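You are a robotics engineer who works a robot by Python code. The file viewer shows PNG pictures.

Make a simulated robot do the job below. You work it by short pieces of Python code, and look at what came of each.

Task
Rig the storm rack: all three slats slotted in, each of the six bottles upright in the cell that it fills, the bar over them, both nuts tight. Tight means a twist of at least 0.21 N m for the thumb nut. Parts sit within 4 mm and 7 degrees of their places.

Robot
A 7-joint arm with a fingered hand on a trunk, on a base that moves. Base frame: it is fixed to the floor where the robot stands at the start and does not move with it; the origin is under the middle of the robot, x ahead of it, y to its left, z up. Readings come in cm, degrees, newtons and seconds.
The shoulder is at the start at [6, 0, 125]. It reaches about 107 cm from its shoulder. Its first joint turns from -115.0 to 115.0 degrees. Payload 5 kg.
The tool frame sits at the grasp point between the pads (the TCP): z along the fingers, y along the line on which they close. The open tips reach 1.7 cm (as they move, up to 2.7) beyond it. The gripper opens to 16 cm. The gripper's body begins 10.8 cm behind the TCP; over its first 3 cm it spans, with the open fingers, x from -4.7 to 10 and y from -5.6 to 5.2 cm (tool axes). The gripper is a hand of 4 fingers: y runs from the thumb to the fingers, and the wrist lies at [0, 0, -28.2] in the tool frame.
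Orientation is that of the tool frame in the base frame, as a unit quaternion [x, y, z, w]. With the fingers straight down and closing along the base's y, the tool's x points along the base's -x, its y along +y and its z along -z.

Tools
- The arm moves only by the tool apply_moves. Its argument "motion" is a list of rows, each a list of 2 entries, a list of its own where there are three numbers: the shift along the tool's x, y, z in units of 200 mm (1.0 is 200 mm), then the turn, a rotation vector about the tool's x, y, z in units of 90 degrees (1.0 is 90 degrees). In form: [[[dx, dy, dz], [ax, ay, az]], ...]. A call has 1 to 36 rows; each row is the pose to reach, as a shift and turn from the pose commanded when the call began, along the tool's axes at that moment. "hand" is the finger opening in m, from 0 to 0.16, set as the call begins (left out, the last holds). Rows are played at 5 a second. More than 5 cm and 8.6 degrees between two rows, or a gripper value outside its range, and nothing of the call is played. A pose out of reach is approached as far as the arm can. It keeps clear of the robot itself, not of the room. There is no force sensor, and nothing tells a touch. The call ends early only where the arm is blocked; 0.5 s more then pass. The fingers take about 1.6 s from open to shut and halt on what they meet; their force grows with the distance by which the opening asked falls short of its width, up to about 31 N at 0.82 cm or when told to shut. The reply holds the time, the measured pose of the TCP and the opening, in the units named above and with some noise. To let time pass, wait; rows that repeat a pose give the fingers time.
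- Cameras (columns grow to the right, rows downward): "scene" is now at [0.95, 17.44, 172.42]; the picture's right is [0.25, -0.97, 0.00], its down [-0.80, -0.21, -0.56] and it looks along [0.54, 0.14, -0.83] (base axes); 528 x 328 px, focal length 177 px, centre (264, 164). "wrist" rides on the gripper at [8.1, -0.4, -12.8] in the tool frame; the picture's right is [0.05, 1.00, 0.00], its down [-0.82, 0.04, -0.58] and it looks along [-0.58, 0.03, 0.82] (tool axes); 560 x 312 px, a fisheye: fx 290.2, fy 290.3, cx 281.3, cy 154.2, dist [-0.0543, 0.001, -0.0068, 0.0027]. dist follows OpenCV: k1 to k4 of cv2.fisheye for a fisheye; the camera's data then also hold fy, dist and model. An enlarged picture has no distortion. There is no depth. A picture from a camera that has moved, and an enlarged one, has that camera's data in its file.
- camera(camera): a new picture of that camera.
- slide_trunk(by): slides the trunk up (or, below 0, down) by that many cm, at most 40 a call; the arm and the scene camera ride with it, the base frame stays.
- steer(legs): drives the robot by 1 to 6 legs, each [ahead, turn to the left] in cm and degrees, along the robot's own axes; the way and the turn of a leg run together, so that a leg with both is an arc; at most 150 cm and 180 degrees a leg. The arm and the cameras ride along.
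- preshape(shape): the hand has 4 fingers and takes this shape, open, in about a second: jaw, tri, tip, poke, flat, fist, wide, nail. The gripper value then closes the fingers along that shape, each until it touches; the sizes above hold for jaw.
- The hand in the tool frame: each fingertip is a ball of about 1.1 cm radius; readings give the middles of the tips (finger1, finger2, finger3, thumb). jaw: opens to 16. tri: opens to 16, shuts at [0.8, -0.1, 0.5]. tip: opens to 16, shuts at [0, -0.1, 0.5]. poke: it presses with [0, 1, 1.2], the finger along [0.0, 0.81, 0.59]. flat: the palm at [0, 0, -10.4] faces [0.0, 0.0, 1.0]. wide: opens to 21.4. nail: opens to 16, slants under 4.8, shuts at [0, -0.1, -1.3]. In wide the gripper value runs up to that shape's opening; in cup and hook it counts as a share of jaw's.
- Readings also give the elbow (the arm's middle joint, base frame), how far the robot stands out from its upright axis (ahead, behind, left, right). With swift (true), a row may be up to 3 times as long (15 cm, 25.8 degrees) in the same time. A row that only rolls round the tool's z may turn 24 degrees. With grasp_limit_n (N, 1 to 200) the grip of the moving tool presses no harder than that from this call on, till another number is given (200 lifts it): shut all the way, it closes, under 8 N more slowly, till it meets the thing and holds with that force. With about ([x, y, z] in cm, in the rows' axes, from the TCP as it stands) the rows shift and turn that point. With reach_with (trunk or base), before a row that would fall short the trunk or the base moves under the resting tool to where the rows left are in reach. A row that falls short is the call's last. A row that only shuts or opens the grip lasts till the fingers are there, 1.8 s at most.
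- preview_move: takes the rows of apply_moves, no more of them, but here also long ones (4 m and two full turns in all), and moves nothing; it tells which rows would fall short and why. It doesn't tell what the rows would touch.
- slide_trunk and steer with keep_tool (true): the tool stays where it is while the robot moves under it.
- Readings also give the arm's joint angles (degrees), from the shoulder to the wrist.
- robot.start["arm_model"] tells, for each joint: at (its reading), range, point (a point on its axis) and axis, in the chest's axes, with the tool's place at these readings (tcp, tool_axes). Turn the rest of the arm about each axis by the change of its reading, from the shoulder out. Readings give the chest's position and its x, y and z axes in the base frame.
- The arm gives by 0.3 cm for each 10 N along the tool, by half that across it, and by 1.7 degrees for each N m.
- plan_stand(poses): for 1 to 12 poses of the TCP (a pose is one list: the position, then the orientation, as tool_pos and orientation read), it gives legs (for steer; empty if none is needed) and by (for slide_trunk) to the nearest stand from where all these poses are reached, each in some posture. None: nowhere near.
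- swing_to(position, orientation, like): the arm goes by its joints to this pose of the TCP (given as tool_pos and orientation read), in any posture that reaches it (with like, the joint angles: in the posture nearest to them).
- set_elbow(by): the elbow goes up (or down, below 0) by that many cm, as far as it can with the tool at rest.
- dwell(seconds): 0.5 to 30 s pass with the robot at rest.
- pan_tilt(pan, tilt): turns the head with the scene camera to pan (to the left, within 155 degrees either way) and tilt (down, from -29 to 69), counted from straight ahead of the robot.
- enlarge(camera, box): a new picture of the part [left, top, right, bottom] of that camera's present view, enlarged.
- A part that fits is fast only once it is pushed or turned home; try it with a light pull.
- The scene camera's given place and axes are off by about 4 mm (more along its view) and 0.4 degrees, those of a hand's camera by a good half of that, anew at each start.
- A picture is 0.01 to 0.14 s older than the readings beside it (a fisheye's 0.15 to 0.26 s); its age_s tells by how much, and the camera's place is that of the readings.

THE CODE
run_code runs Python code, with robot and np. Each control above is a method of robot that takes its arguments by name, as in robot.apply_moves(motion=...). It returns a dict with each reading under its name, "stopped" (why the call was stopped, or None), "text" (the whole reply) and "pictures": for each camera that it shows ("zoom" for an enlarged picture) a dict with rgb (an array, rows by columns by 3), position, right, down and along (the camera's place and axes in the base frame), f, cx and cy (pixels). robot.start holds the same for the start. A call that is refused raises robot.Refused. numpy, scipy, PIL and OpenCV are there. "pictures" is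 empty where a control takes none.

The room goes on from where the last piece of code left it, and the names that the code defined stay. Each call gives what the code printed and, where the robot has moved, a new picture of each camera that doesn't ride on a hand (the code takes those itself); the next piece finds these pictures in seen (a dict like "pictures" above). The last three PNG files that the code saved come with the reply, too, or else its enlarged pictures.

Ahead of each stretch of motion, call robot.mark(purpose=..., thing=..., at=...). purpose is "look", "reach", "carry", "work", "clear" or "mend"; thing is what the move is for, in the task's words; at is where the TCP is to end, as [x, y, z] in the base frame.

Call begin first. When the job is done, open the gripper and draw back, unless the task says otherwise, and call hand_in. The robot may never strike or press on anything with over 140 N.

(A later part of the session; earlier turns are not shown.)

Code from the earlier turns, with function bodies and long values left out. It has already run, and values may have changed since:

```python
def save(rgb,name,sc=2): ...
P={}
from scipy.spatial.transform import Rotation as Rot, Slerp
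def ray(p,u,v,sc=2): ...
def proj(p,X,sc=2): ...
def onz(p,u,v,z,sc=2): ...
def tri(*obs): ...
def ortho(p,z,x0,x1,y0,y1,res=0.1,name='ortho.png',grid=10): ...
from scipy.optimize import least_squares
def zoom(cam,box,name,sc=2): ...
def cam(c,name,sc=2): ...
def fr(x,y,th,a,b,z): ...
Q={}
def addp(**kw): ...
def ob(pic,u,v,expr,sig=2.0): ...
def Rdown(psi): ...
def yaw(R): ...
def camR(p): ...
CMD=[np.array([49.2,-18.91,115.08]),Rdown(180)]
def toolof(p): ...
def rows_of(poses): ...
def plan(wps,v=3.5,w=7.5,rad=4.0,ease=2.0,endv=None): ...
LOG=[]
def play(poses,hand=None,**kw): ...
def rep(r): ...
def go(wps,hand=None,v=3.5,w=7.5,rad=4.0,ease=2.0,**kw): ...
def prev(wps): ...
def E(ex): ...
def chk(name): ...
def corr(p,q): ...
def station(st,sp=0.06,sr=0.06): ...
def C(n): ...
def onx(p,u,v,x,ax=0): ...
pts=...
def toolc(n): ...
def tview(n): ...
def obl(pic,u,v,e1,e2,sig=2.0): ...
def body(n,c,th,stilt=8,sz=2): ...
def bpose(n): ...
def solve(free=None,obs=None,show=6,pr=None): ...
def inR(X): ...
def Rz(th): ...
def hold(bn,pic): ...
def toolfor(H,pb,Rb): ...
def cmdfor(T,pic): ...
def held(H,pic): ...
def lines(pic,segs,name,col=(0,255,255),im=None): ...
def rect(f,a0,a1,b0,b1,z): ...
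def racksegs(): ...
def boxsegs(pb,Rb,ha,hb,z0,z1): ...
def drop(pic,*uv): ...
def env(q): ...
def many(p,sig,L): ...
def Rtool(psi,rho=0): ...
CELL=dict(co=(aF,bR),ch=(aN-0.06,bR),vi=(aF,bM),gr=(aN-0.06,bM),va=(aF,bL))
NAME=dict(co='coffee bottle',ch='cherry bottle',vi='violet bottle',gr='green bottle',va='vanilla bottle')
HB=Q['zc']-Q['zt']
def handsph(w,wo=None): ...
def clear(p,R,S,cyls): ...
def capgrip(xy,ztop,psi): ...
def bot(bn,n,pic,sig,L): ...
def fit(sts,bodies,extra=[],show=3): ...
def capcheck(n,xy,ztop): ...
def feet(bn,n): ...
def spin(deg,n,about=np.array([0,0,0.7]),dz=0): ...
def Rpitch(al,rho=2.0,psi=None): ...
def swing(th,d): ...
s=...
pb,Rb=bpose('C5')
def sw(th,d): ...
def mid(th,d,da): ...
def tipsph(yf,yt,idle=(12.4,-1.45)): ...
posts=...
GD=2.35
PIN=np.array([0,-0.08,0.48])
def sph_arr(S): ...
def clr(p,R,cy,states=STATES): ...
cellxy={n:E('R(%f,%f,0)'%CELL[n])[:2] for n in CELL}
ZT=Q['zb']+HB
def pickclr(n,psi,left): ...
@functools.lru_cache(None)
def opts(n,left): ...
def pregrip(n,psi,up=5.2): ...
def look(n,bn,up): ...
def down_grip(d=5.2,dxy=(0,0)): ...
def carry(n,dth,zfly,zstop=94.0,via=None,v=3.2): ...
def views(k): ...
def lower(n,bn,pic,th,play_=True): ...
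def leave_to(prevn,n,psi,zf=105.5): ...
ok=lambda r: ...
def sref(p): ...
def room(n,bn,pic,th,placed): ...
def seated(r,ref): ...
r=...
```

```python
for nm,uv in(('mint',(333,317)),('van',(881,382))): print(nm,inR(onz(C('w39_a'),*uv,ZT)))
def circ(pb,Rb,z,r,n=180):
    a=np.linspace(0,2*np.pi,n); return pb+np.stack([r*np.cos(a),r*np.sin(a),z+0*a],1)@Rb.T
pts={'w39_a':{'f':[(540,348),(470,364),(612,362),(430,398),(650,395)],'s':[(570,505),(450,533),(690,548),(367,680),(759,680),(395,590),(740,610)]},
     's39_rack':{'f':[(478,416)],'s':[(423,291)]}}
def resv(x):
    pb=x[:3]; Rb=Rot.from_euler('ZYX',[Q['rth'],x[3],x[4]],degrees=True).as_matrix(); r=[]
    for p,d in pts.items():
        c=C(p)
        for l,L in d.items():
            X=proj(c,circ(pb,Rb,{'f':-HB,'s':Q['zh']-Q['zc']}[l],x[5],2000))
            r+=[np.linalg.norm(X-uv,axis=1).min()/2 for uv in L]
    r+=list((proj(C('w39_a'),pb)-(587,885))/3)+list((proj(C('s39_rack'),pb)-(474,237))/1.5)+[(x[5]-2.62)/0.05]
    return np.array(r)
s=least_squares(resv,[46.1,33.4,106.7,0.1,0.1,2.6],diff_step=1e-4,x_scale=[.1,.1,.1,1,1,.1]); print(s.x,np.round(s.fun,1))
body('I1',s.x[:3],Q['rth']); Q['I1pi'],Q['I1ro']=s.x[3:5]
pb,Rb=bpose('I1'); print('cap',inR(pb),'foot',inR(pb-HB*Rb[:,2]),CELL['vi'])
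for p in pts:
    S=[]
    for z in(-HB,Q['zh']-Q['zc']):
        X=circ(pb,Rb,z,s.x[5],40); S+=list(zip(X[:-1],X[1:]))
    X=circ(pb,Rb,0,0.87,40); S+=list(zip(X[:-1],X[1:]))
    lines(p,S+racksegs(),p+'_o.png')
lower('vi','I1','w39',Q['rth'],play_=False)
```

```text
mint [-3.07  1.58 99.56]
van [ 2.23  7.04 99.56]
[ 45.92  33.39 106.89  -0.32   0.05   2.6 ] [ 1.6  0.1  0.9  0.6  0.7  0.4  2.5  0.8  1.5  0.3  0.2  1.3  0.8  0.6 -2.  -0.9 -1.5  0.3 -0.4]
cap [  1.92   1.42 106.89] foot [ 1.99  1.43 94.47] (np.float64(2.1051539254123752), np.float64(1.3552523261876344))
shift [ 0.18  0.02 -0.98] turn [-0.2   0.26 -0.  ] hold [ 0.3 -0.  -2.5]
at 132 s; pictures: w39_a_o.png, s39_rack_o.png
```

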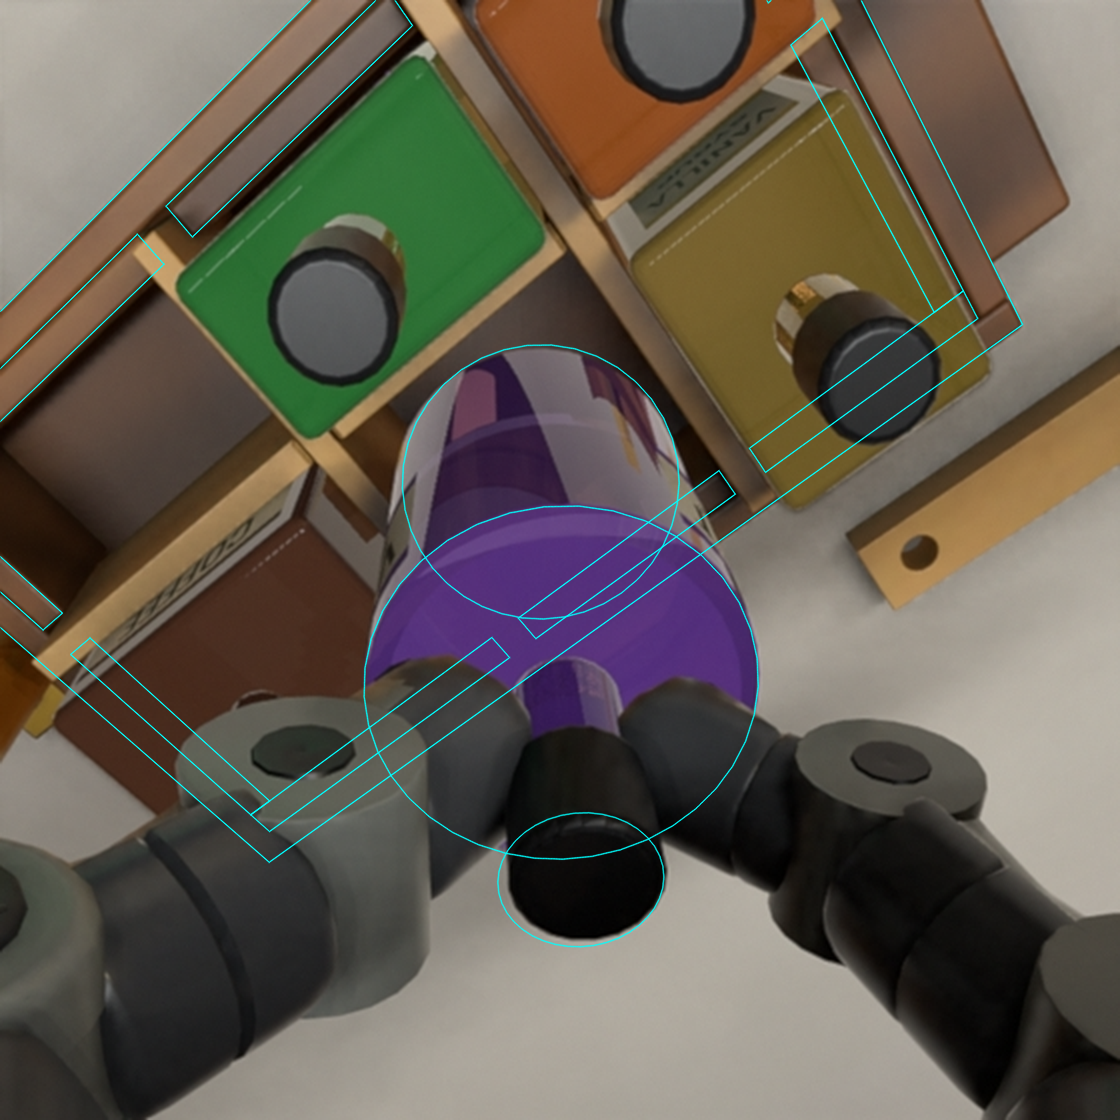

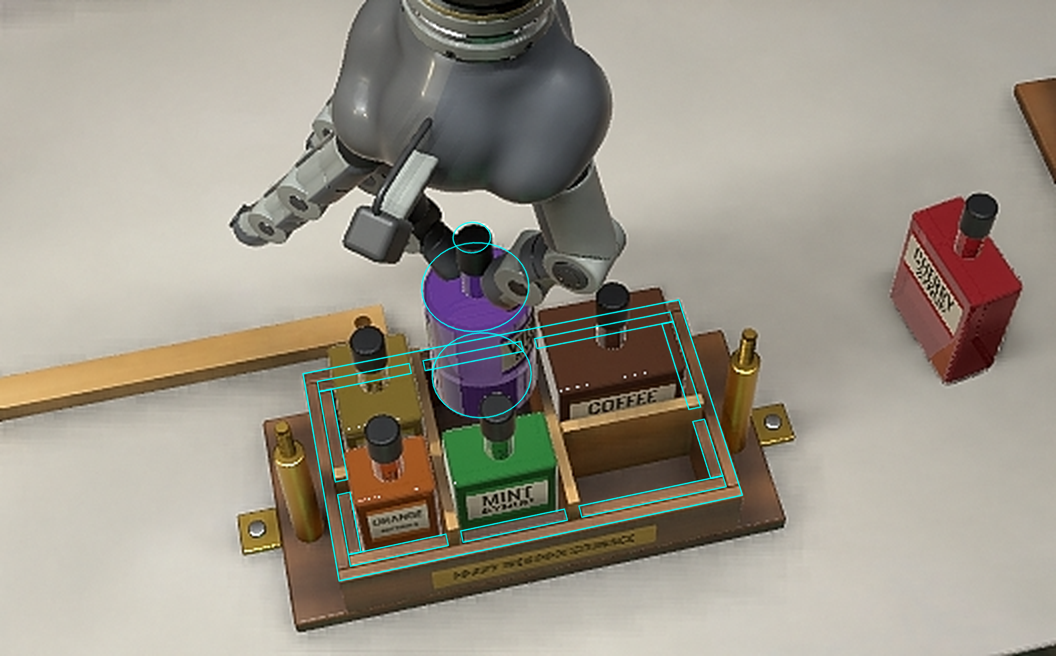

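```python
for c,Rr,r in LOG[-22:]: print(r['time'],c,r['tool_pos'],r['width'],r['stopped'])
print(toolc('w39')[0], hold('V1','w36')[0], hold('G1','w33')[0])
```

```text
77.0 [ 68.38  23.87 101.94] [68.45, 23.91, 101.78] 3.11 None
78.5 [68.38 23.87 96.74] [68.42, 23.81, 96.64] 3.11 None
81.0 [68.38 23.87 96.74] [68.44, 23.8, 96.61] 1.14 None
85.2 [ 38.69  35.94 104.75] [38.75, 35.88, 104.75] 1.13 None
87.6 [38.54 35.86 97.49] [38.59, 36.0, 97.61] 1.14 None
89.1 [38.54 35.86 97.49] [38.62, 35.98, 97.33] 3.02 None
92.6 [ 56.96  53.71 101.88] [56.99, 53.74, 101.68] 2.95 None
94.1 [56.96 53.71 96.73] [56.98, 53.55, 96.42] 2.95 None
95.6 [56.96 53.71 96.73] [57.01, 53.55, 96.38] 1.09 None
100.1 [ 41.29  30.89 104.69] [41.2, 30.76, 104.55] 1.09 None
102.5 [41.36 30.75 97.68] [41.42, 30.88, 97.62] 1.1 None
104.8 [41.36 30.75 97.68] [41.47, 30.82, 97.58] 2.98 None
108.1 [ 50.85   6.65 101.88] [50.96, 6.55, 101.6] 2.91 None
109.7 [50.85  6.65 96.78] [50.81, 6.66, 96.38] 2.91 None
111.0 [50.85  6.65 96.78] [50.94, 6.47, 96.39] 1.27 None
115.7 [ 43.38  38.46 104.69] [43.36, 38.45, 104.51] 1.0 None
118.3 [43.52 38.26 97.41] [43.49, 38.23, 97.69] 1.03 None
119.8 [43.52 38.26 97.41] [43.52, 38.21, 97.15] 3.12 None
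123.9 [ 72.9   14.38 101.88] [72.84, 14.21, 101.87] 3.11 None
125.4 [72.9  14.38 96.68] [72.84, 14.23, 96.53] 3.11 None
127.7 [72.9  14.38 96.68] [72.89, 14.26, 96.53] 1.22 None
131.9 [ 46.07  33.41 104.69] [46.19, 33.46, 104.35] 1.22 None
[ 46.24  33.47 104.39] [ 0.08  0.23 -2.2 ] [-0.18  0.2  -2.01]
at 132 s; pictures: none, as the robot has not moved
```

```python
H=hold('I1','w39'); Rd=Rz(Q['rth'])
cs=[cmdfor(toolfor(H,np.r_[cellxy['vi'],z+HB],Rd),'w39') for z in(93.6,92.9,Q['zb']+0.2)]
cs=[(p-np.r_[0.04*Rd[:2,0],0],R) for p,R in cs]
cs[-1][0][2]=97.65
robot.mark(purpose='carry',thing=NAME['vi'],at=cs[-1][0].round(1).tolist())
r=play(plan(cs,v=[0.4,0.6,1.1],w=1.5,rad=[0.15,0],ease=2))
views(40)
```

```text
t 134.4 stopped None tcp [46.19, 33.33, 97.58] cmd [46.22 33.42 97.65] yaw 168.1 rot err [-0.12 -0.14 -0.06] width 1.22
  tips [[2.95, 10.06, 0.24], [0.03, 1.37, 0.44], [-3.0, 9.35, 0.5], [-0.09, -1.8, 0.31]] q [-29.1, 34.6, 11.8, 110.1, -19.0, 39.5, -42.3] chest [-0.07, -0.02, 125.5]
tool from cam [46.19 33.45 97.71] minus cmd [-0.03  0.03  0.06] rot [ 0.02 -0.31 -0.11]
at 134 s; pictures: scene, w40.png, w40_a.png, s40_rack.png
```

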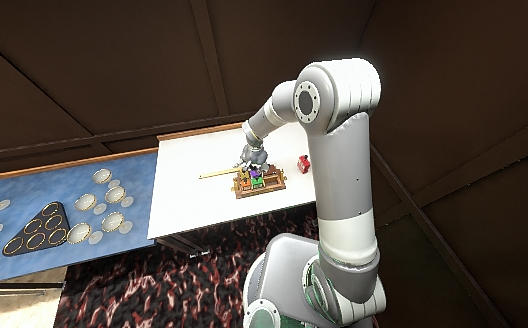

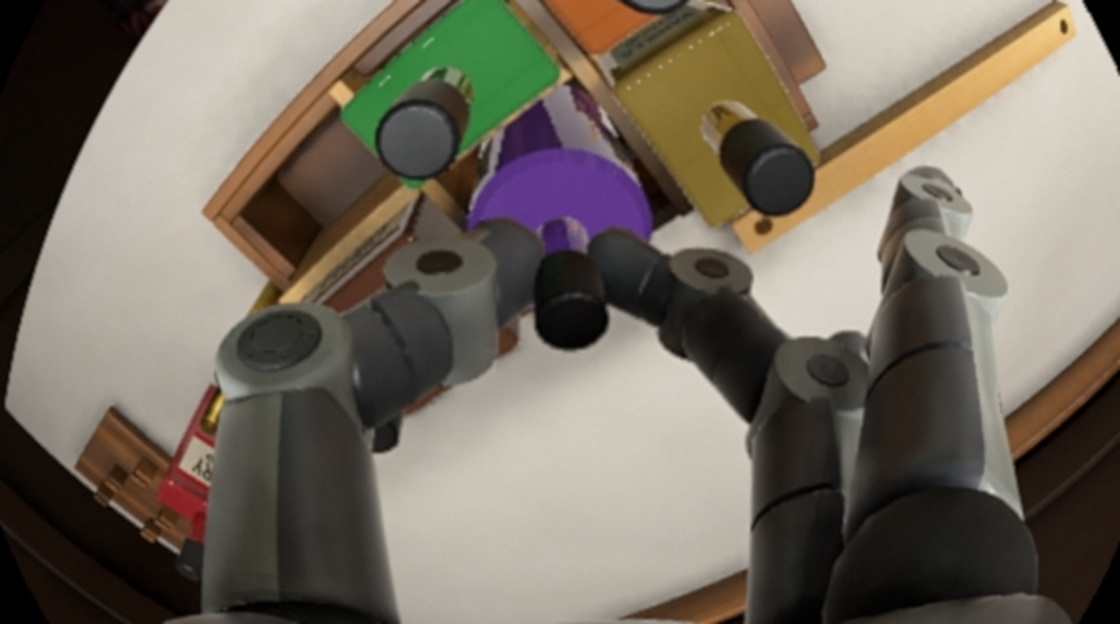

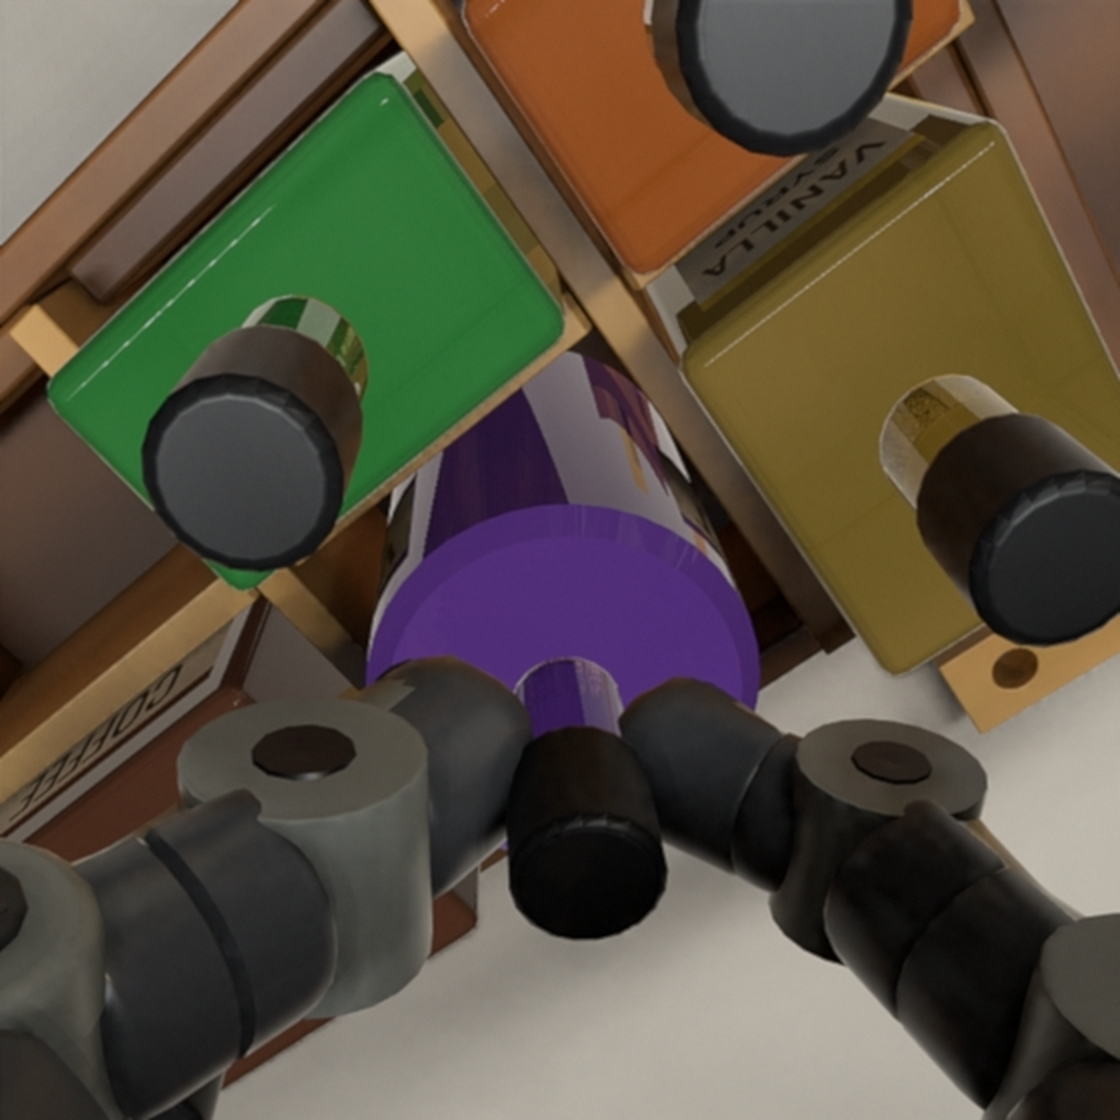

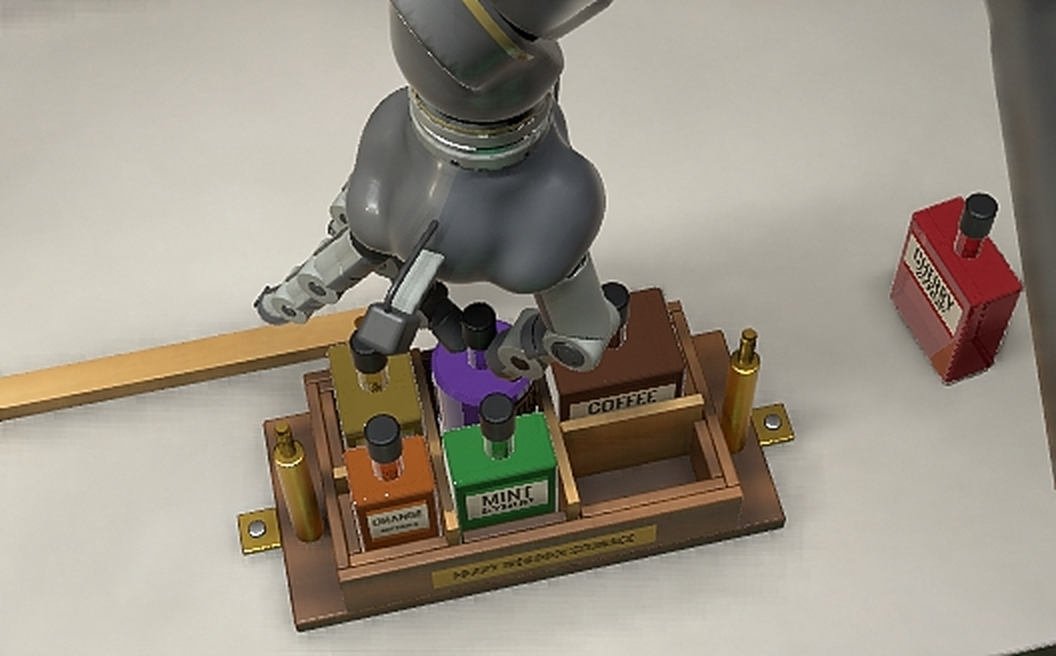

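```python
r=leave_to('vi','ch',170)
look('w41','ch',5.2); zoom('scene',[222,135,298,202],'s41_rack'); station('s41',0.05,0.04)
```

```text
t 136.5 stopped None tcp [46.26, 33.25, 97.39] cmd [46.22 33.42 97.65] yaw 168.1 rot err [-0.01 -0.15 -0.06] width 3.07
  tips [[2.89, 12.42, -1.48], [-0.03, 2.57, 0.67], [-3.02, 12.24, -1.16], [0.06, -2.86, 0.4]] q [-29.0, 34.8, 11.8, 110.1, -19.0, 39.4, -42.3] chest [-0.06, -0.01, 125.5]
15
t 140.0 stopped None tcp [60.72, 9.78, 101.78] cmd [ 60.59   9.81 101.88] yaw 169.9 rot err [-0.22  0.05  0.1 ] width 3.07
  tips [[3.0, 12.5, -1.5], [-0.03, 2.57, 0.67], [-2.99, 12.35, -1.32], [0.06, -2.86, 0.4]] q [-0.9, 34.3, 9.9, 101.8, -17.0, 50.6, -81.5] chest [0.16, 0.09, 125.34]
cap expected [525.45 755.93]
at 140 s; pictures: scene, w41.png, w41_a.png, s41_rack.png
```

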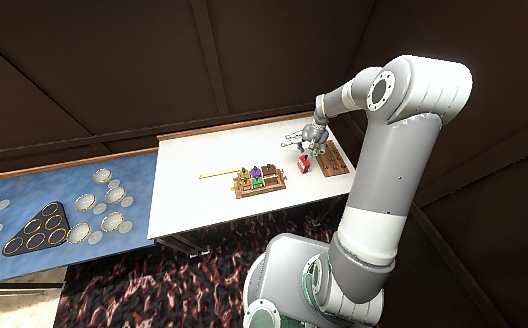

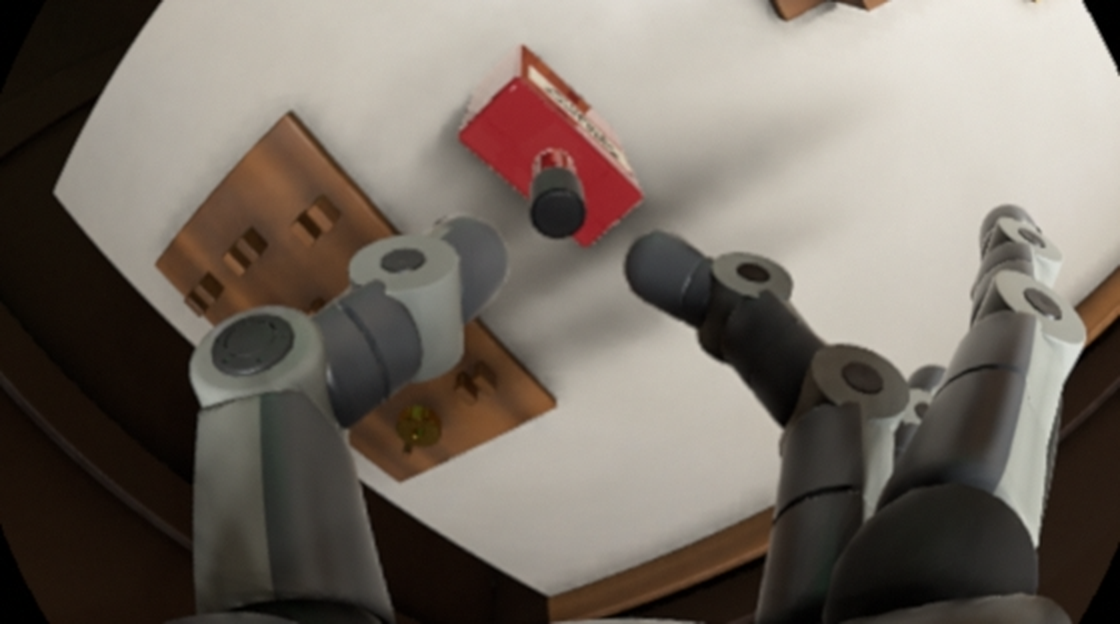

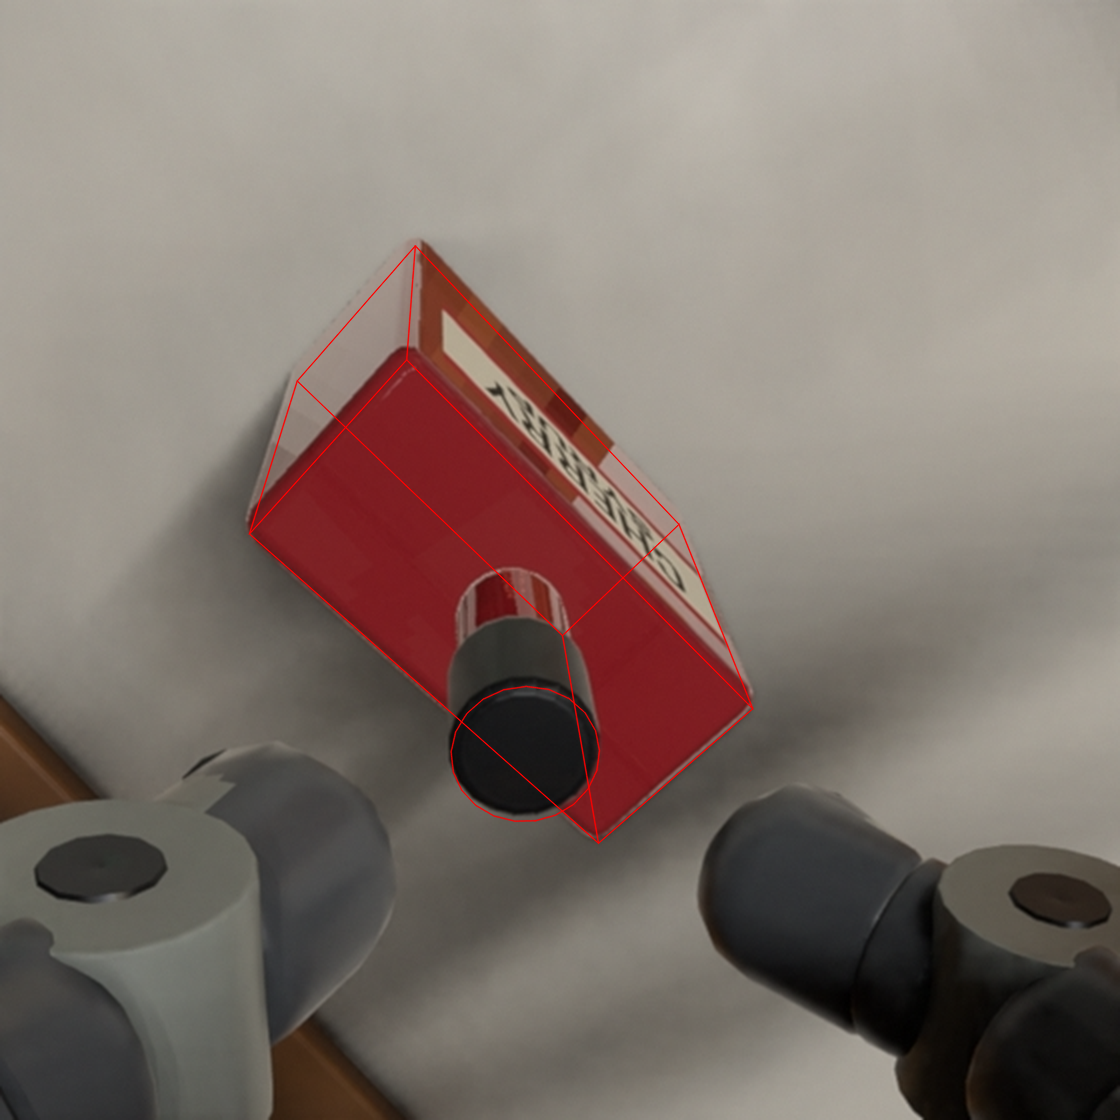

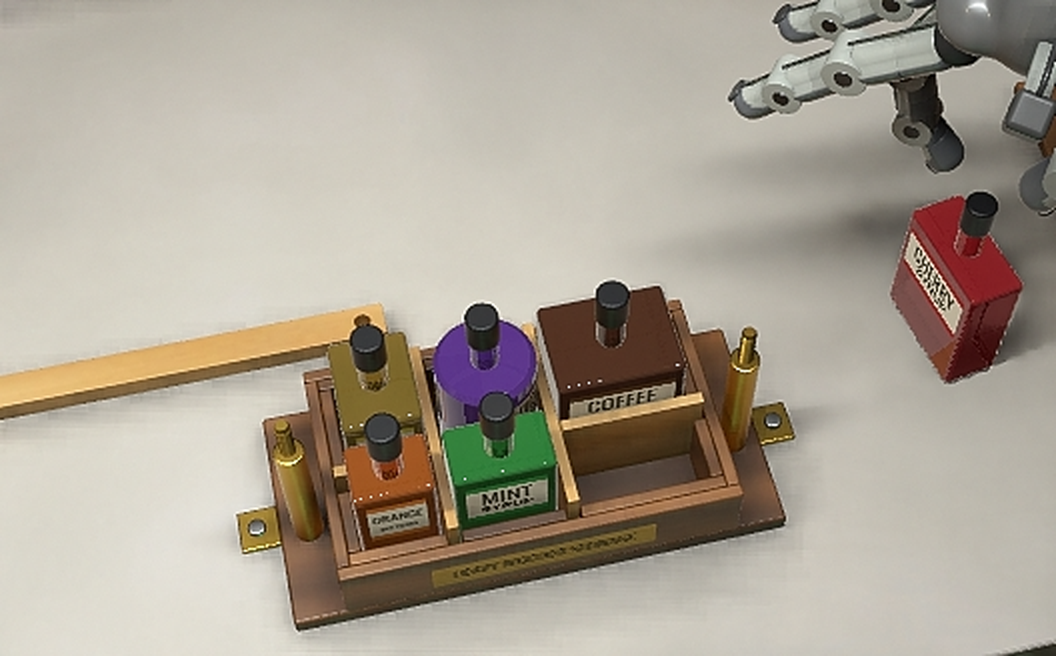

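```python
dth=117.85-Q['chth']
g=capgrip(cellxy['ch'],ZT,170+dth)
cl={m:round(float(clr(g[0],g[1],(*cellxy[m],0.9,ZT))),2) for m in('co','gr','vi','va','or')}; print(cl,[round(float(clr(g[0],g[1],c)),2) for c in posts.values()])
assert min(cl.values())>0.3
r=down_grip(5.2,(-0.08,0.0))
print(ok(r))
if ok(r):
    r=carry('ch',dth,101.5)
    views(42)
```

```text
{'co': 1.58, 'gr': 1.28, 'vi': 6.19, 'va': 7.69, 'or': 3.46} [8.83, 1.61, 8.71, 2.46]
t 141.5 stopped None tcp [60.62, 9.68, 96.4] cmd [60.51  9.81 96.68] yaw 169.9 rot err [-0.11 -0.08  0.1 ] width 3.07
  tips [[3.0, 12.5, -1.5], [-0.03, 2.57, 0.67], [-2.99, 12.35, -1.32], [0.06, -2.86, 0.4]] q [-1.2, 39.4, 9.4, 102.7, -16.2, 43.6, -78.9] chest [0.15, 0.08, 125.34]
t 142.6 stopped None tcp [60.64, 9.68, 96.37] cmd [60.51  9.81 96.68] yaw 169.9 rot err [0.01 0.03 0.1 ] width 1.82
  tips [[2.99, 11.8, -1.09], [0.08, 1.64, 0.53], [-2.96, 11.92, -1.1], [0.01, -1.93, 0.33]] q [-1.3, 39.4, 9.3, 102.6, -16.3, 43.6, -78.8] chest [0.17, 0.08, 125.34]
False
at 143 s; pictures: scene
```

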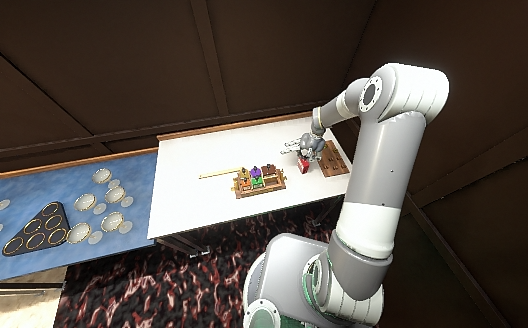

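```python
cam('wrist','w42'); zoom('wrist',[170,0,390,200],'w42_a'); zoom('scene',[280,130,330,180],'s42_c'); print(r['text'])
```

```text
time: 142.6
tool_pos: [60.64, 9.68, 96.37]
orientation: [0.088, 0.996, 0.026, 0.002]
width: 1.82
shape: tip
fingertips: [[2.99, 11.8, -1.09], [0.08, 1.64, 0.53], [-2.96, 11.92, -1.1], [0.01, -1.93, 0.33]]
joint angles: [-1.3, 39.4, 9.3, 102.6, -16.3, 43.6, -78.8]
elbow: [33.57, 1.41, 152.4]
joints allow a turn about the tool's z of: [340.0, -120.0]
trunk travel left (down, up): [-85.9, 13.1]
robot x, y, heading: [-0.09, 0.15, 0.1]
stands out: [66.9, 30.2, 34.5, 34.5]
chest position: [0.17, 0.08, 125.34]
chest axes: [[1.0, 0.0, -0.0001], [0.0, 1.0, 0.0], [0.0001, 0.0, 1.0]]
head pan, tilt: [14.4, 56.1]
at 143 s; pictures: w42.png, w42_a.png, s42_c.png
```

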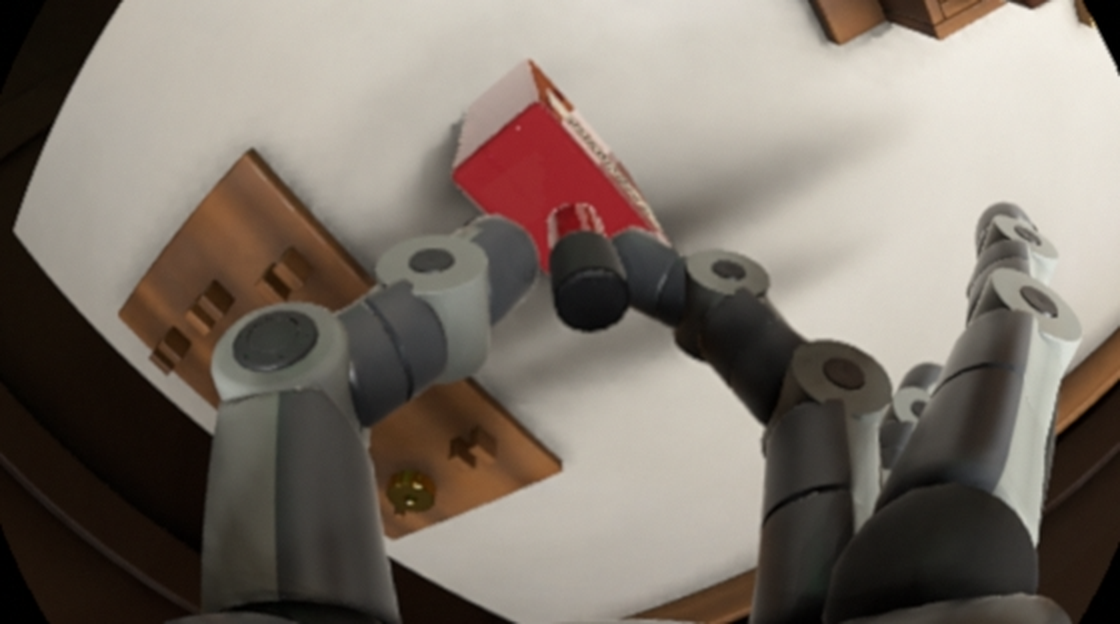

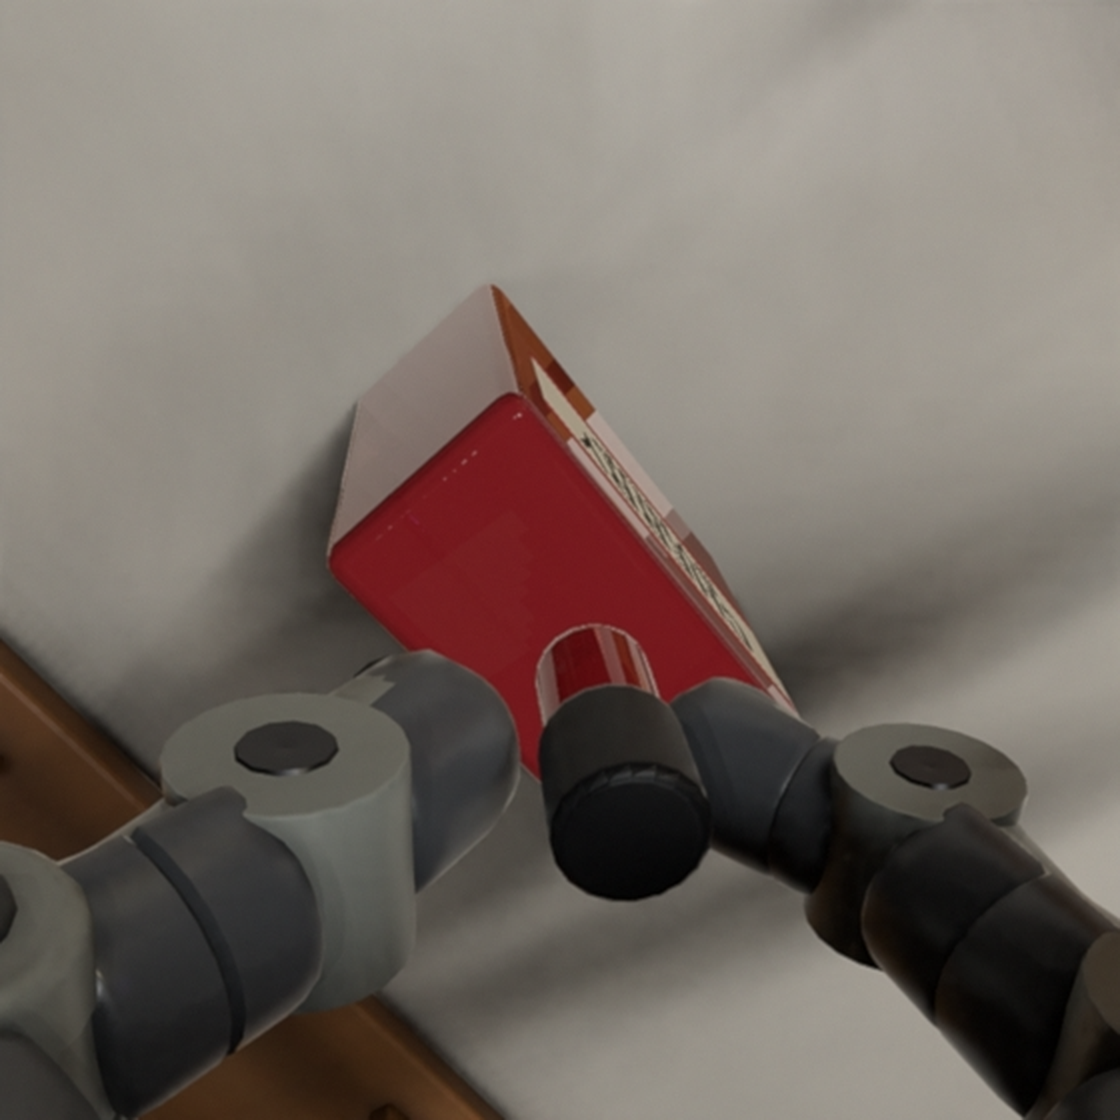

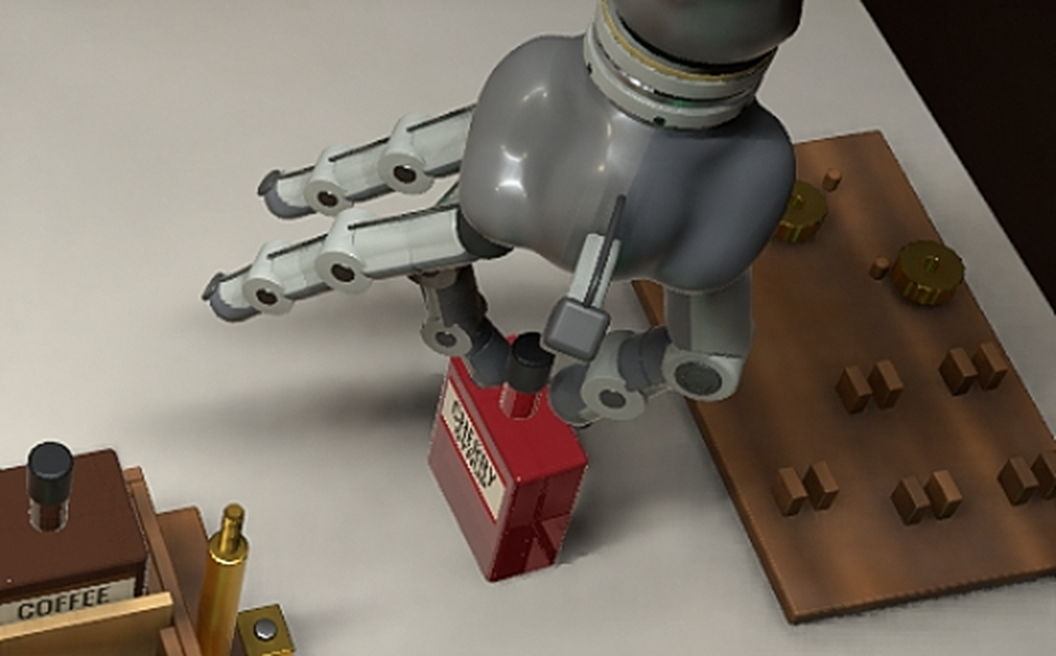

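```python
station('w42',0.1,0.1); station('s42',0.05,0.04)
for a in(-1,1):
    for b in(-1,1):
        print(a,b,proj(C('w42_a'),E('CH_(%d,%d,zh)'%(a,b))),proj(C('w42_a'),E('CH_(%d,%d,zt)'%(a,b))),proj(C('s42_c'),E('CH_(%d,%d,zh)'%(a,b))),proj(C('s42_c'),E('CH_(%d,%d,zt)'%(a,b))))
pb=np.array([Q['chx'],Q['chy'],Q['zc']]); S=boxsegs(pb,Rz(Q['chth']),Q['chA'],Q['chB'],Q['zh']-Q['zc'],-HB)
X=circ(pb,np.eye(3),0,0.87,30); S+=list(zip(X[:-1],X[1:]))
lines('w42_a',S,'w42_o.png'); lines('s42_c',S,'s42_o.png'); chk('w42')
r=robot.camera(camera='wrist'); print(r['text'])
```

```text
-1 -1 [307.19 621.47] [362.94 432.29] [600.2  448.75] [558.58 556.05]
-1 1 [468.07 452.13] [476.   306.28] [534.24 473.09] [496.85 579.44]
1 -1 [656.17 904.29] [612.99 662.17] [515.97 325.87] [481.28 437.62]
1 1 [812.74 781.92] [724.09 562.33] [451.82 348.48] [421.14 459.46]
tool from cam [60.51  9.78 96.45] minus cmd [ 0.   -0.03 -0.23] rot [-0.01 -0.   -0.03]
taken
at 143 s; pictures: w42_o.png, s42_o.png
```

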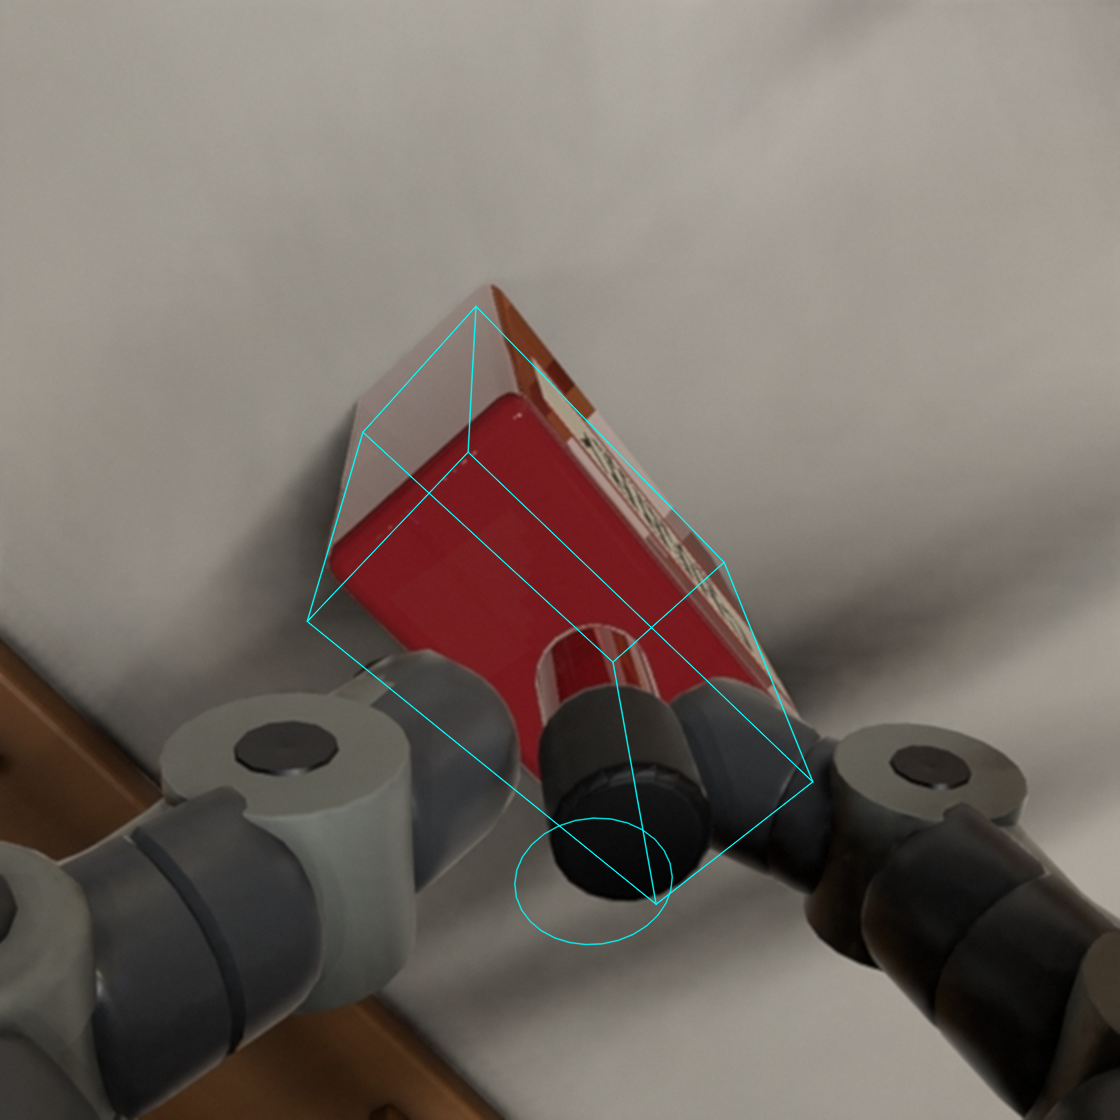

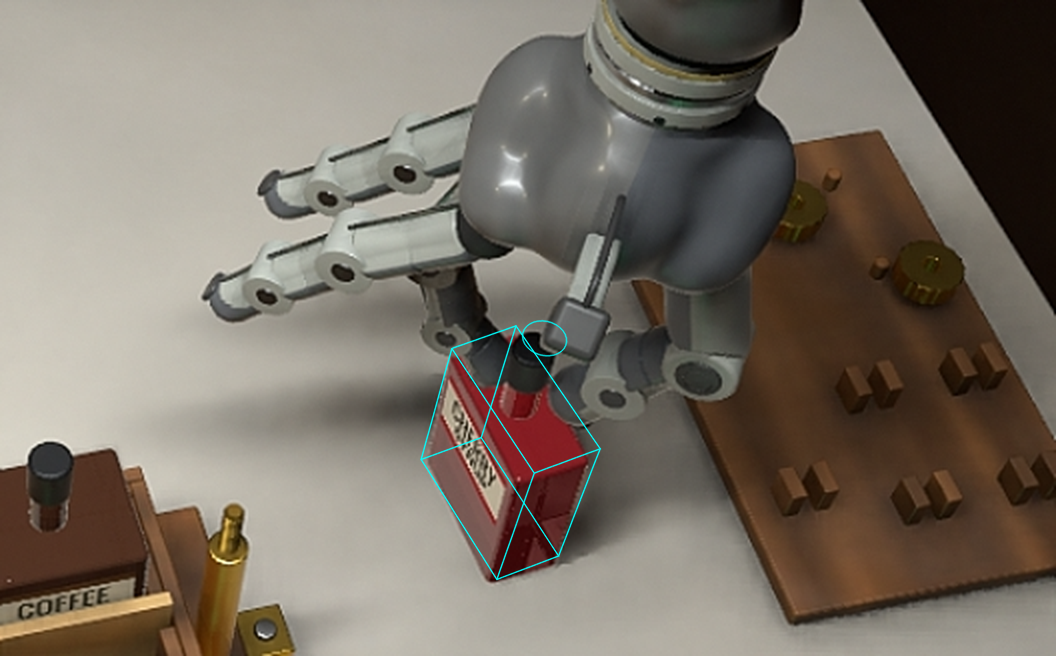

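```python
import time; time.sleep(1.0)
cam('wrist','w43'); zoom('wrist',[170,0,390,200],'w43_a'); zoom('scene',[280,130,330,180],'s43_c'); station('w43',0.1,0.1); station('s43',0.05,0.04); print(P['w43'].get('age_s'))
```

```text
0.205
at 143 s; pictures: w43.png, w43_a.png, s43_c.png
```

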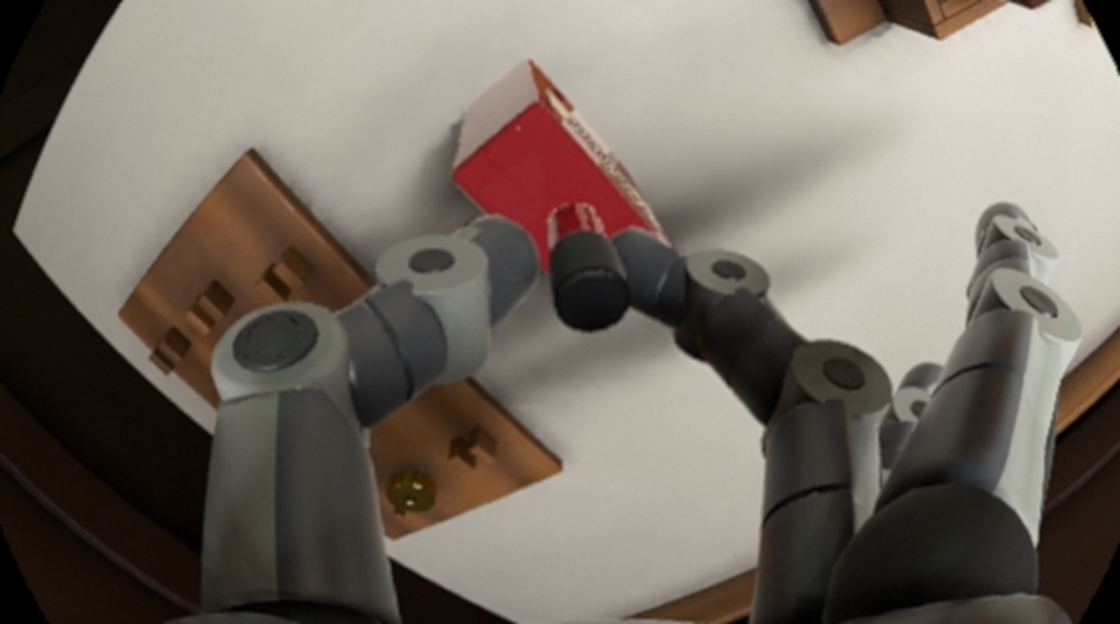

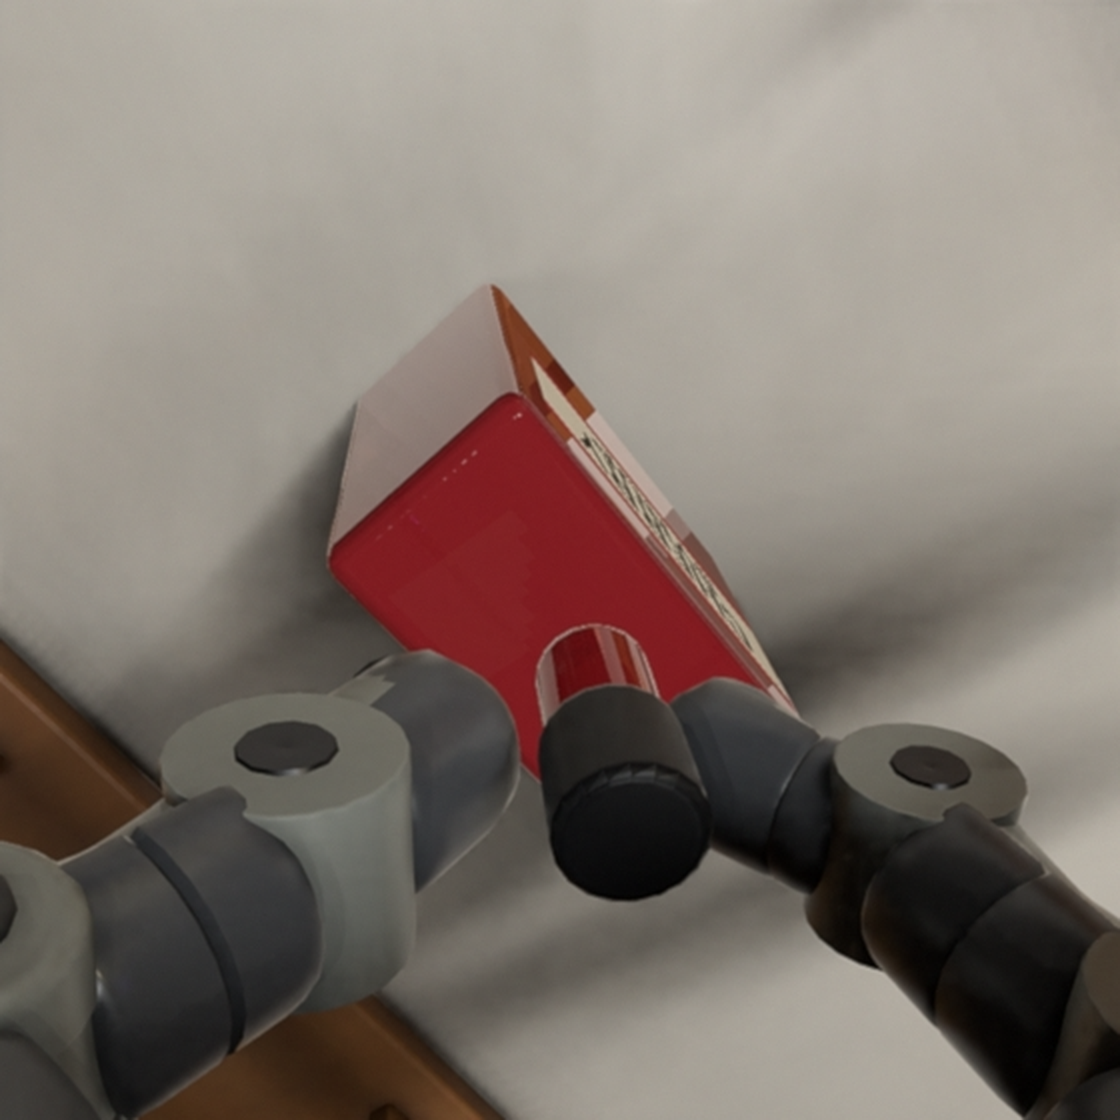

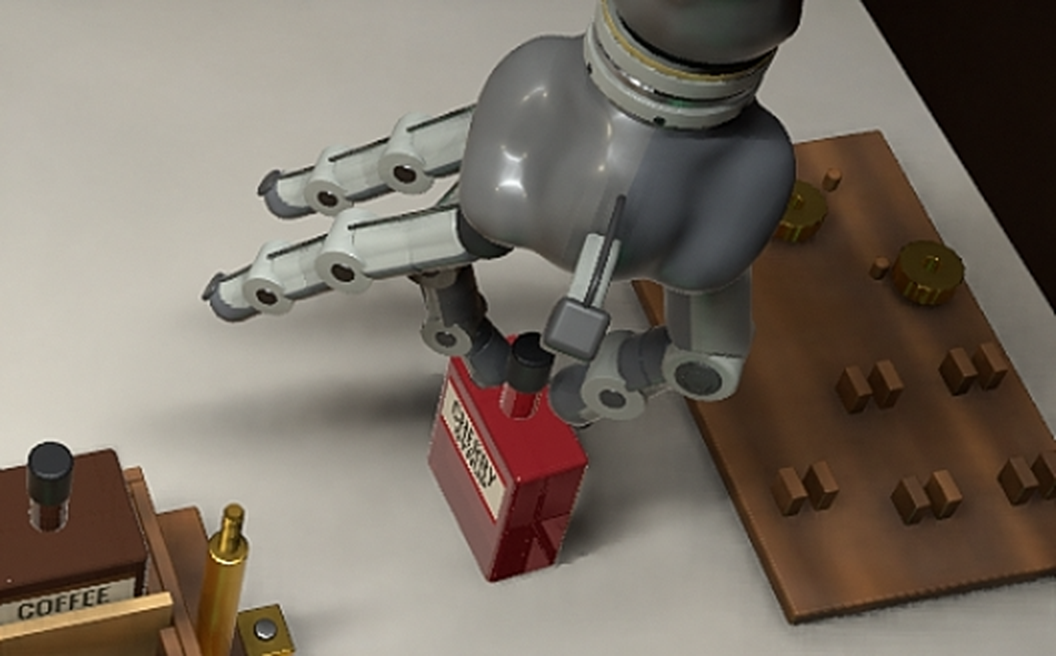

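```python
body('K1',[60.2,10.3,98.4],40)
bot('K1','ch','w43_a',2,[(492,282,-1,1,'f'),(514,388,-1,1,'s'),(326,563,-1,-1,'s'),(357,404,-1,-1,'f'),(630,834,0,0,'c')])
obl('w43_a',796,712,'K1(chA,chB,zt-zc)','K1(chA,chB,zh-zc)',2); obl('w43_a',770,697,'K1(-chA,chB,zh-zc)','K1(chA,chB,zh-zc)',3); obl('w43_a',408,648,'K1(-chA,-chB,zh-zc)','K1(chA,-chB,zh-zc)',2)
bot('K1','ch','s43_c',2,[(490,582,-1,1,'f'),(554,563,-1,-1,'f'),(588,459,-1,-1,'s'),(517,482,-1,1,'s'),(429,461,1,1,'f')])
many('s43_c',2,[(233,512,'R(ap,-Bp,zp)'),(265,630,'R(0,-Bs,zsc)')])
fit(['w43','s43'],['K1'])
for a in(-1,1):
    for b in(-1,1): print(a,b,E('K1(%g*chA,%g*chB,zt-zc)'%(a,b)))
print('foot centre',E('K1(0,0,zt-zc)'))
pt,Rt=toolc('w43'); print('thumb',pt+Rt@[0.01,-1.93,0.33], 'in bottle',bpose('K1')[1].T@(pt+Rt@[0.01,-1.93,0.33]-bpose('K1')[0]),'finger',bpose('K1')[1].T@(pt+Rt@[0.08,1.64,0.53]-bpose('K1')[0]), PIN,GD)
```

```text
w43_dx=0.03±0.08, w43_ex=-0.01±0.10, w43_dy=-0.01±0.06, w43_ey=-0.00±0.10, w43_dz=0.01±0.09, w43_ez=-0.00±0.10, s43_dx=0.02±0.05, s43_ex=0.00±0.03, s43_dy=0.00±0.04, s43_ey=-0.02±0.03, s43_dz=0.01±0.05, s43_ez=0.00±0.04, K1x=59.87±0.10, K1y=10.29±0.06, K1z=98.72±0.12, K1th=32.32±0.30, K1pi=-0.58±0.25, K1ro=-3.12±0.24
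rms 1.260017376912653
w43_a (357, 404) K1(-1*chA,-1*chB,zt-zc) [ 4.97 -0.64]
s43_c (429, 461) K1(1*chA,1*chB,zt-zc) [-2.53 -2.61]
w43_a (326, 563) K1(-1*chA,-1*chB,zh-zc) [-2.06 -2.96]
-1 -1 [58.29  6.67 86.38]
-1 1 [56.65  9.27 86.21]
1 -1 [64.03 10.3  86.45]
1 1 [62.39 12.9  86.28]
foot centre [60.34  9.78 86.33]
thumb [60.2   7.88 96.03] in bottle [-1.03 -2.06 -2.8 ] finger [ 1.32  0.63 -2.69] [ 0.   -0.08  0.48] 2.35
at 143 s; pictures: none, as the robot has not moved
```

```python
robot.mark(purpose='mend',thing=NAME['ch'],at=(CMD[0]+[-0.05,0,0.32]).round(1).tolist())
r=play([(CMD[0]+[-0.02,0,0.12],CMD[1]),(CMD[0]+[-0.05,0,0.32],CMD[1]),(CMD[0]+[-0.05,0,0.32],CMD[1])],hand=3.0)
time.sleep(1.0)
cam('wrist','w44'); zoom('wrist',[170,0,390,200],'w44_a'); zoom('scene',[280,130,330,180],'s44_c'); station('w44',0.1,0.1); station('s44',0.05,0.04)
```

```text
t 143.5 stopped None tcp [60.44, 9.79, 96.78] cmd [60.46  9.81 97.  ] yaw 170.0 rot err [ 0.01  0.03 -0.02] width 2.98
  tips [[2.95, 12.48, -1.52], [-0.04, 2.65, 0.54], [-3.0, 12.39, -1.58], [-0.03, -2.82, 0.42]] q [-1.3, 39.0, 9.4, 102.6, -16.4, 44.0, -78.9] chest [0.17, 0.09, 125.34]
at 144 s; pictures: scene, w44.png, w44_a.png, s44_c.png
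```

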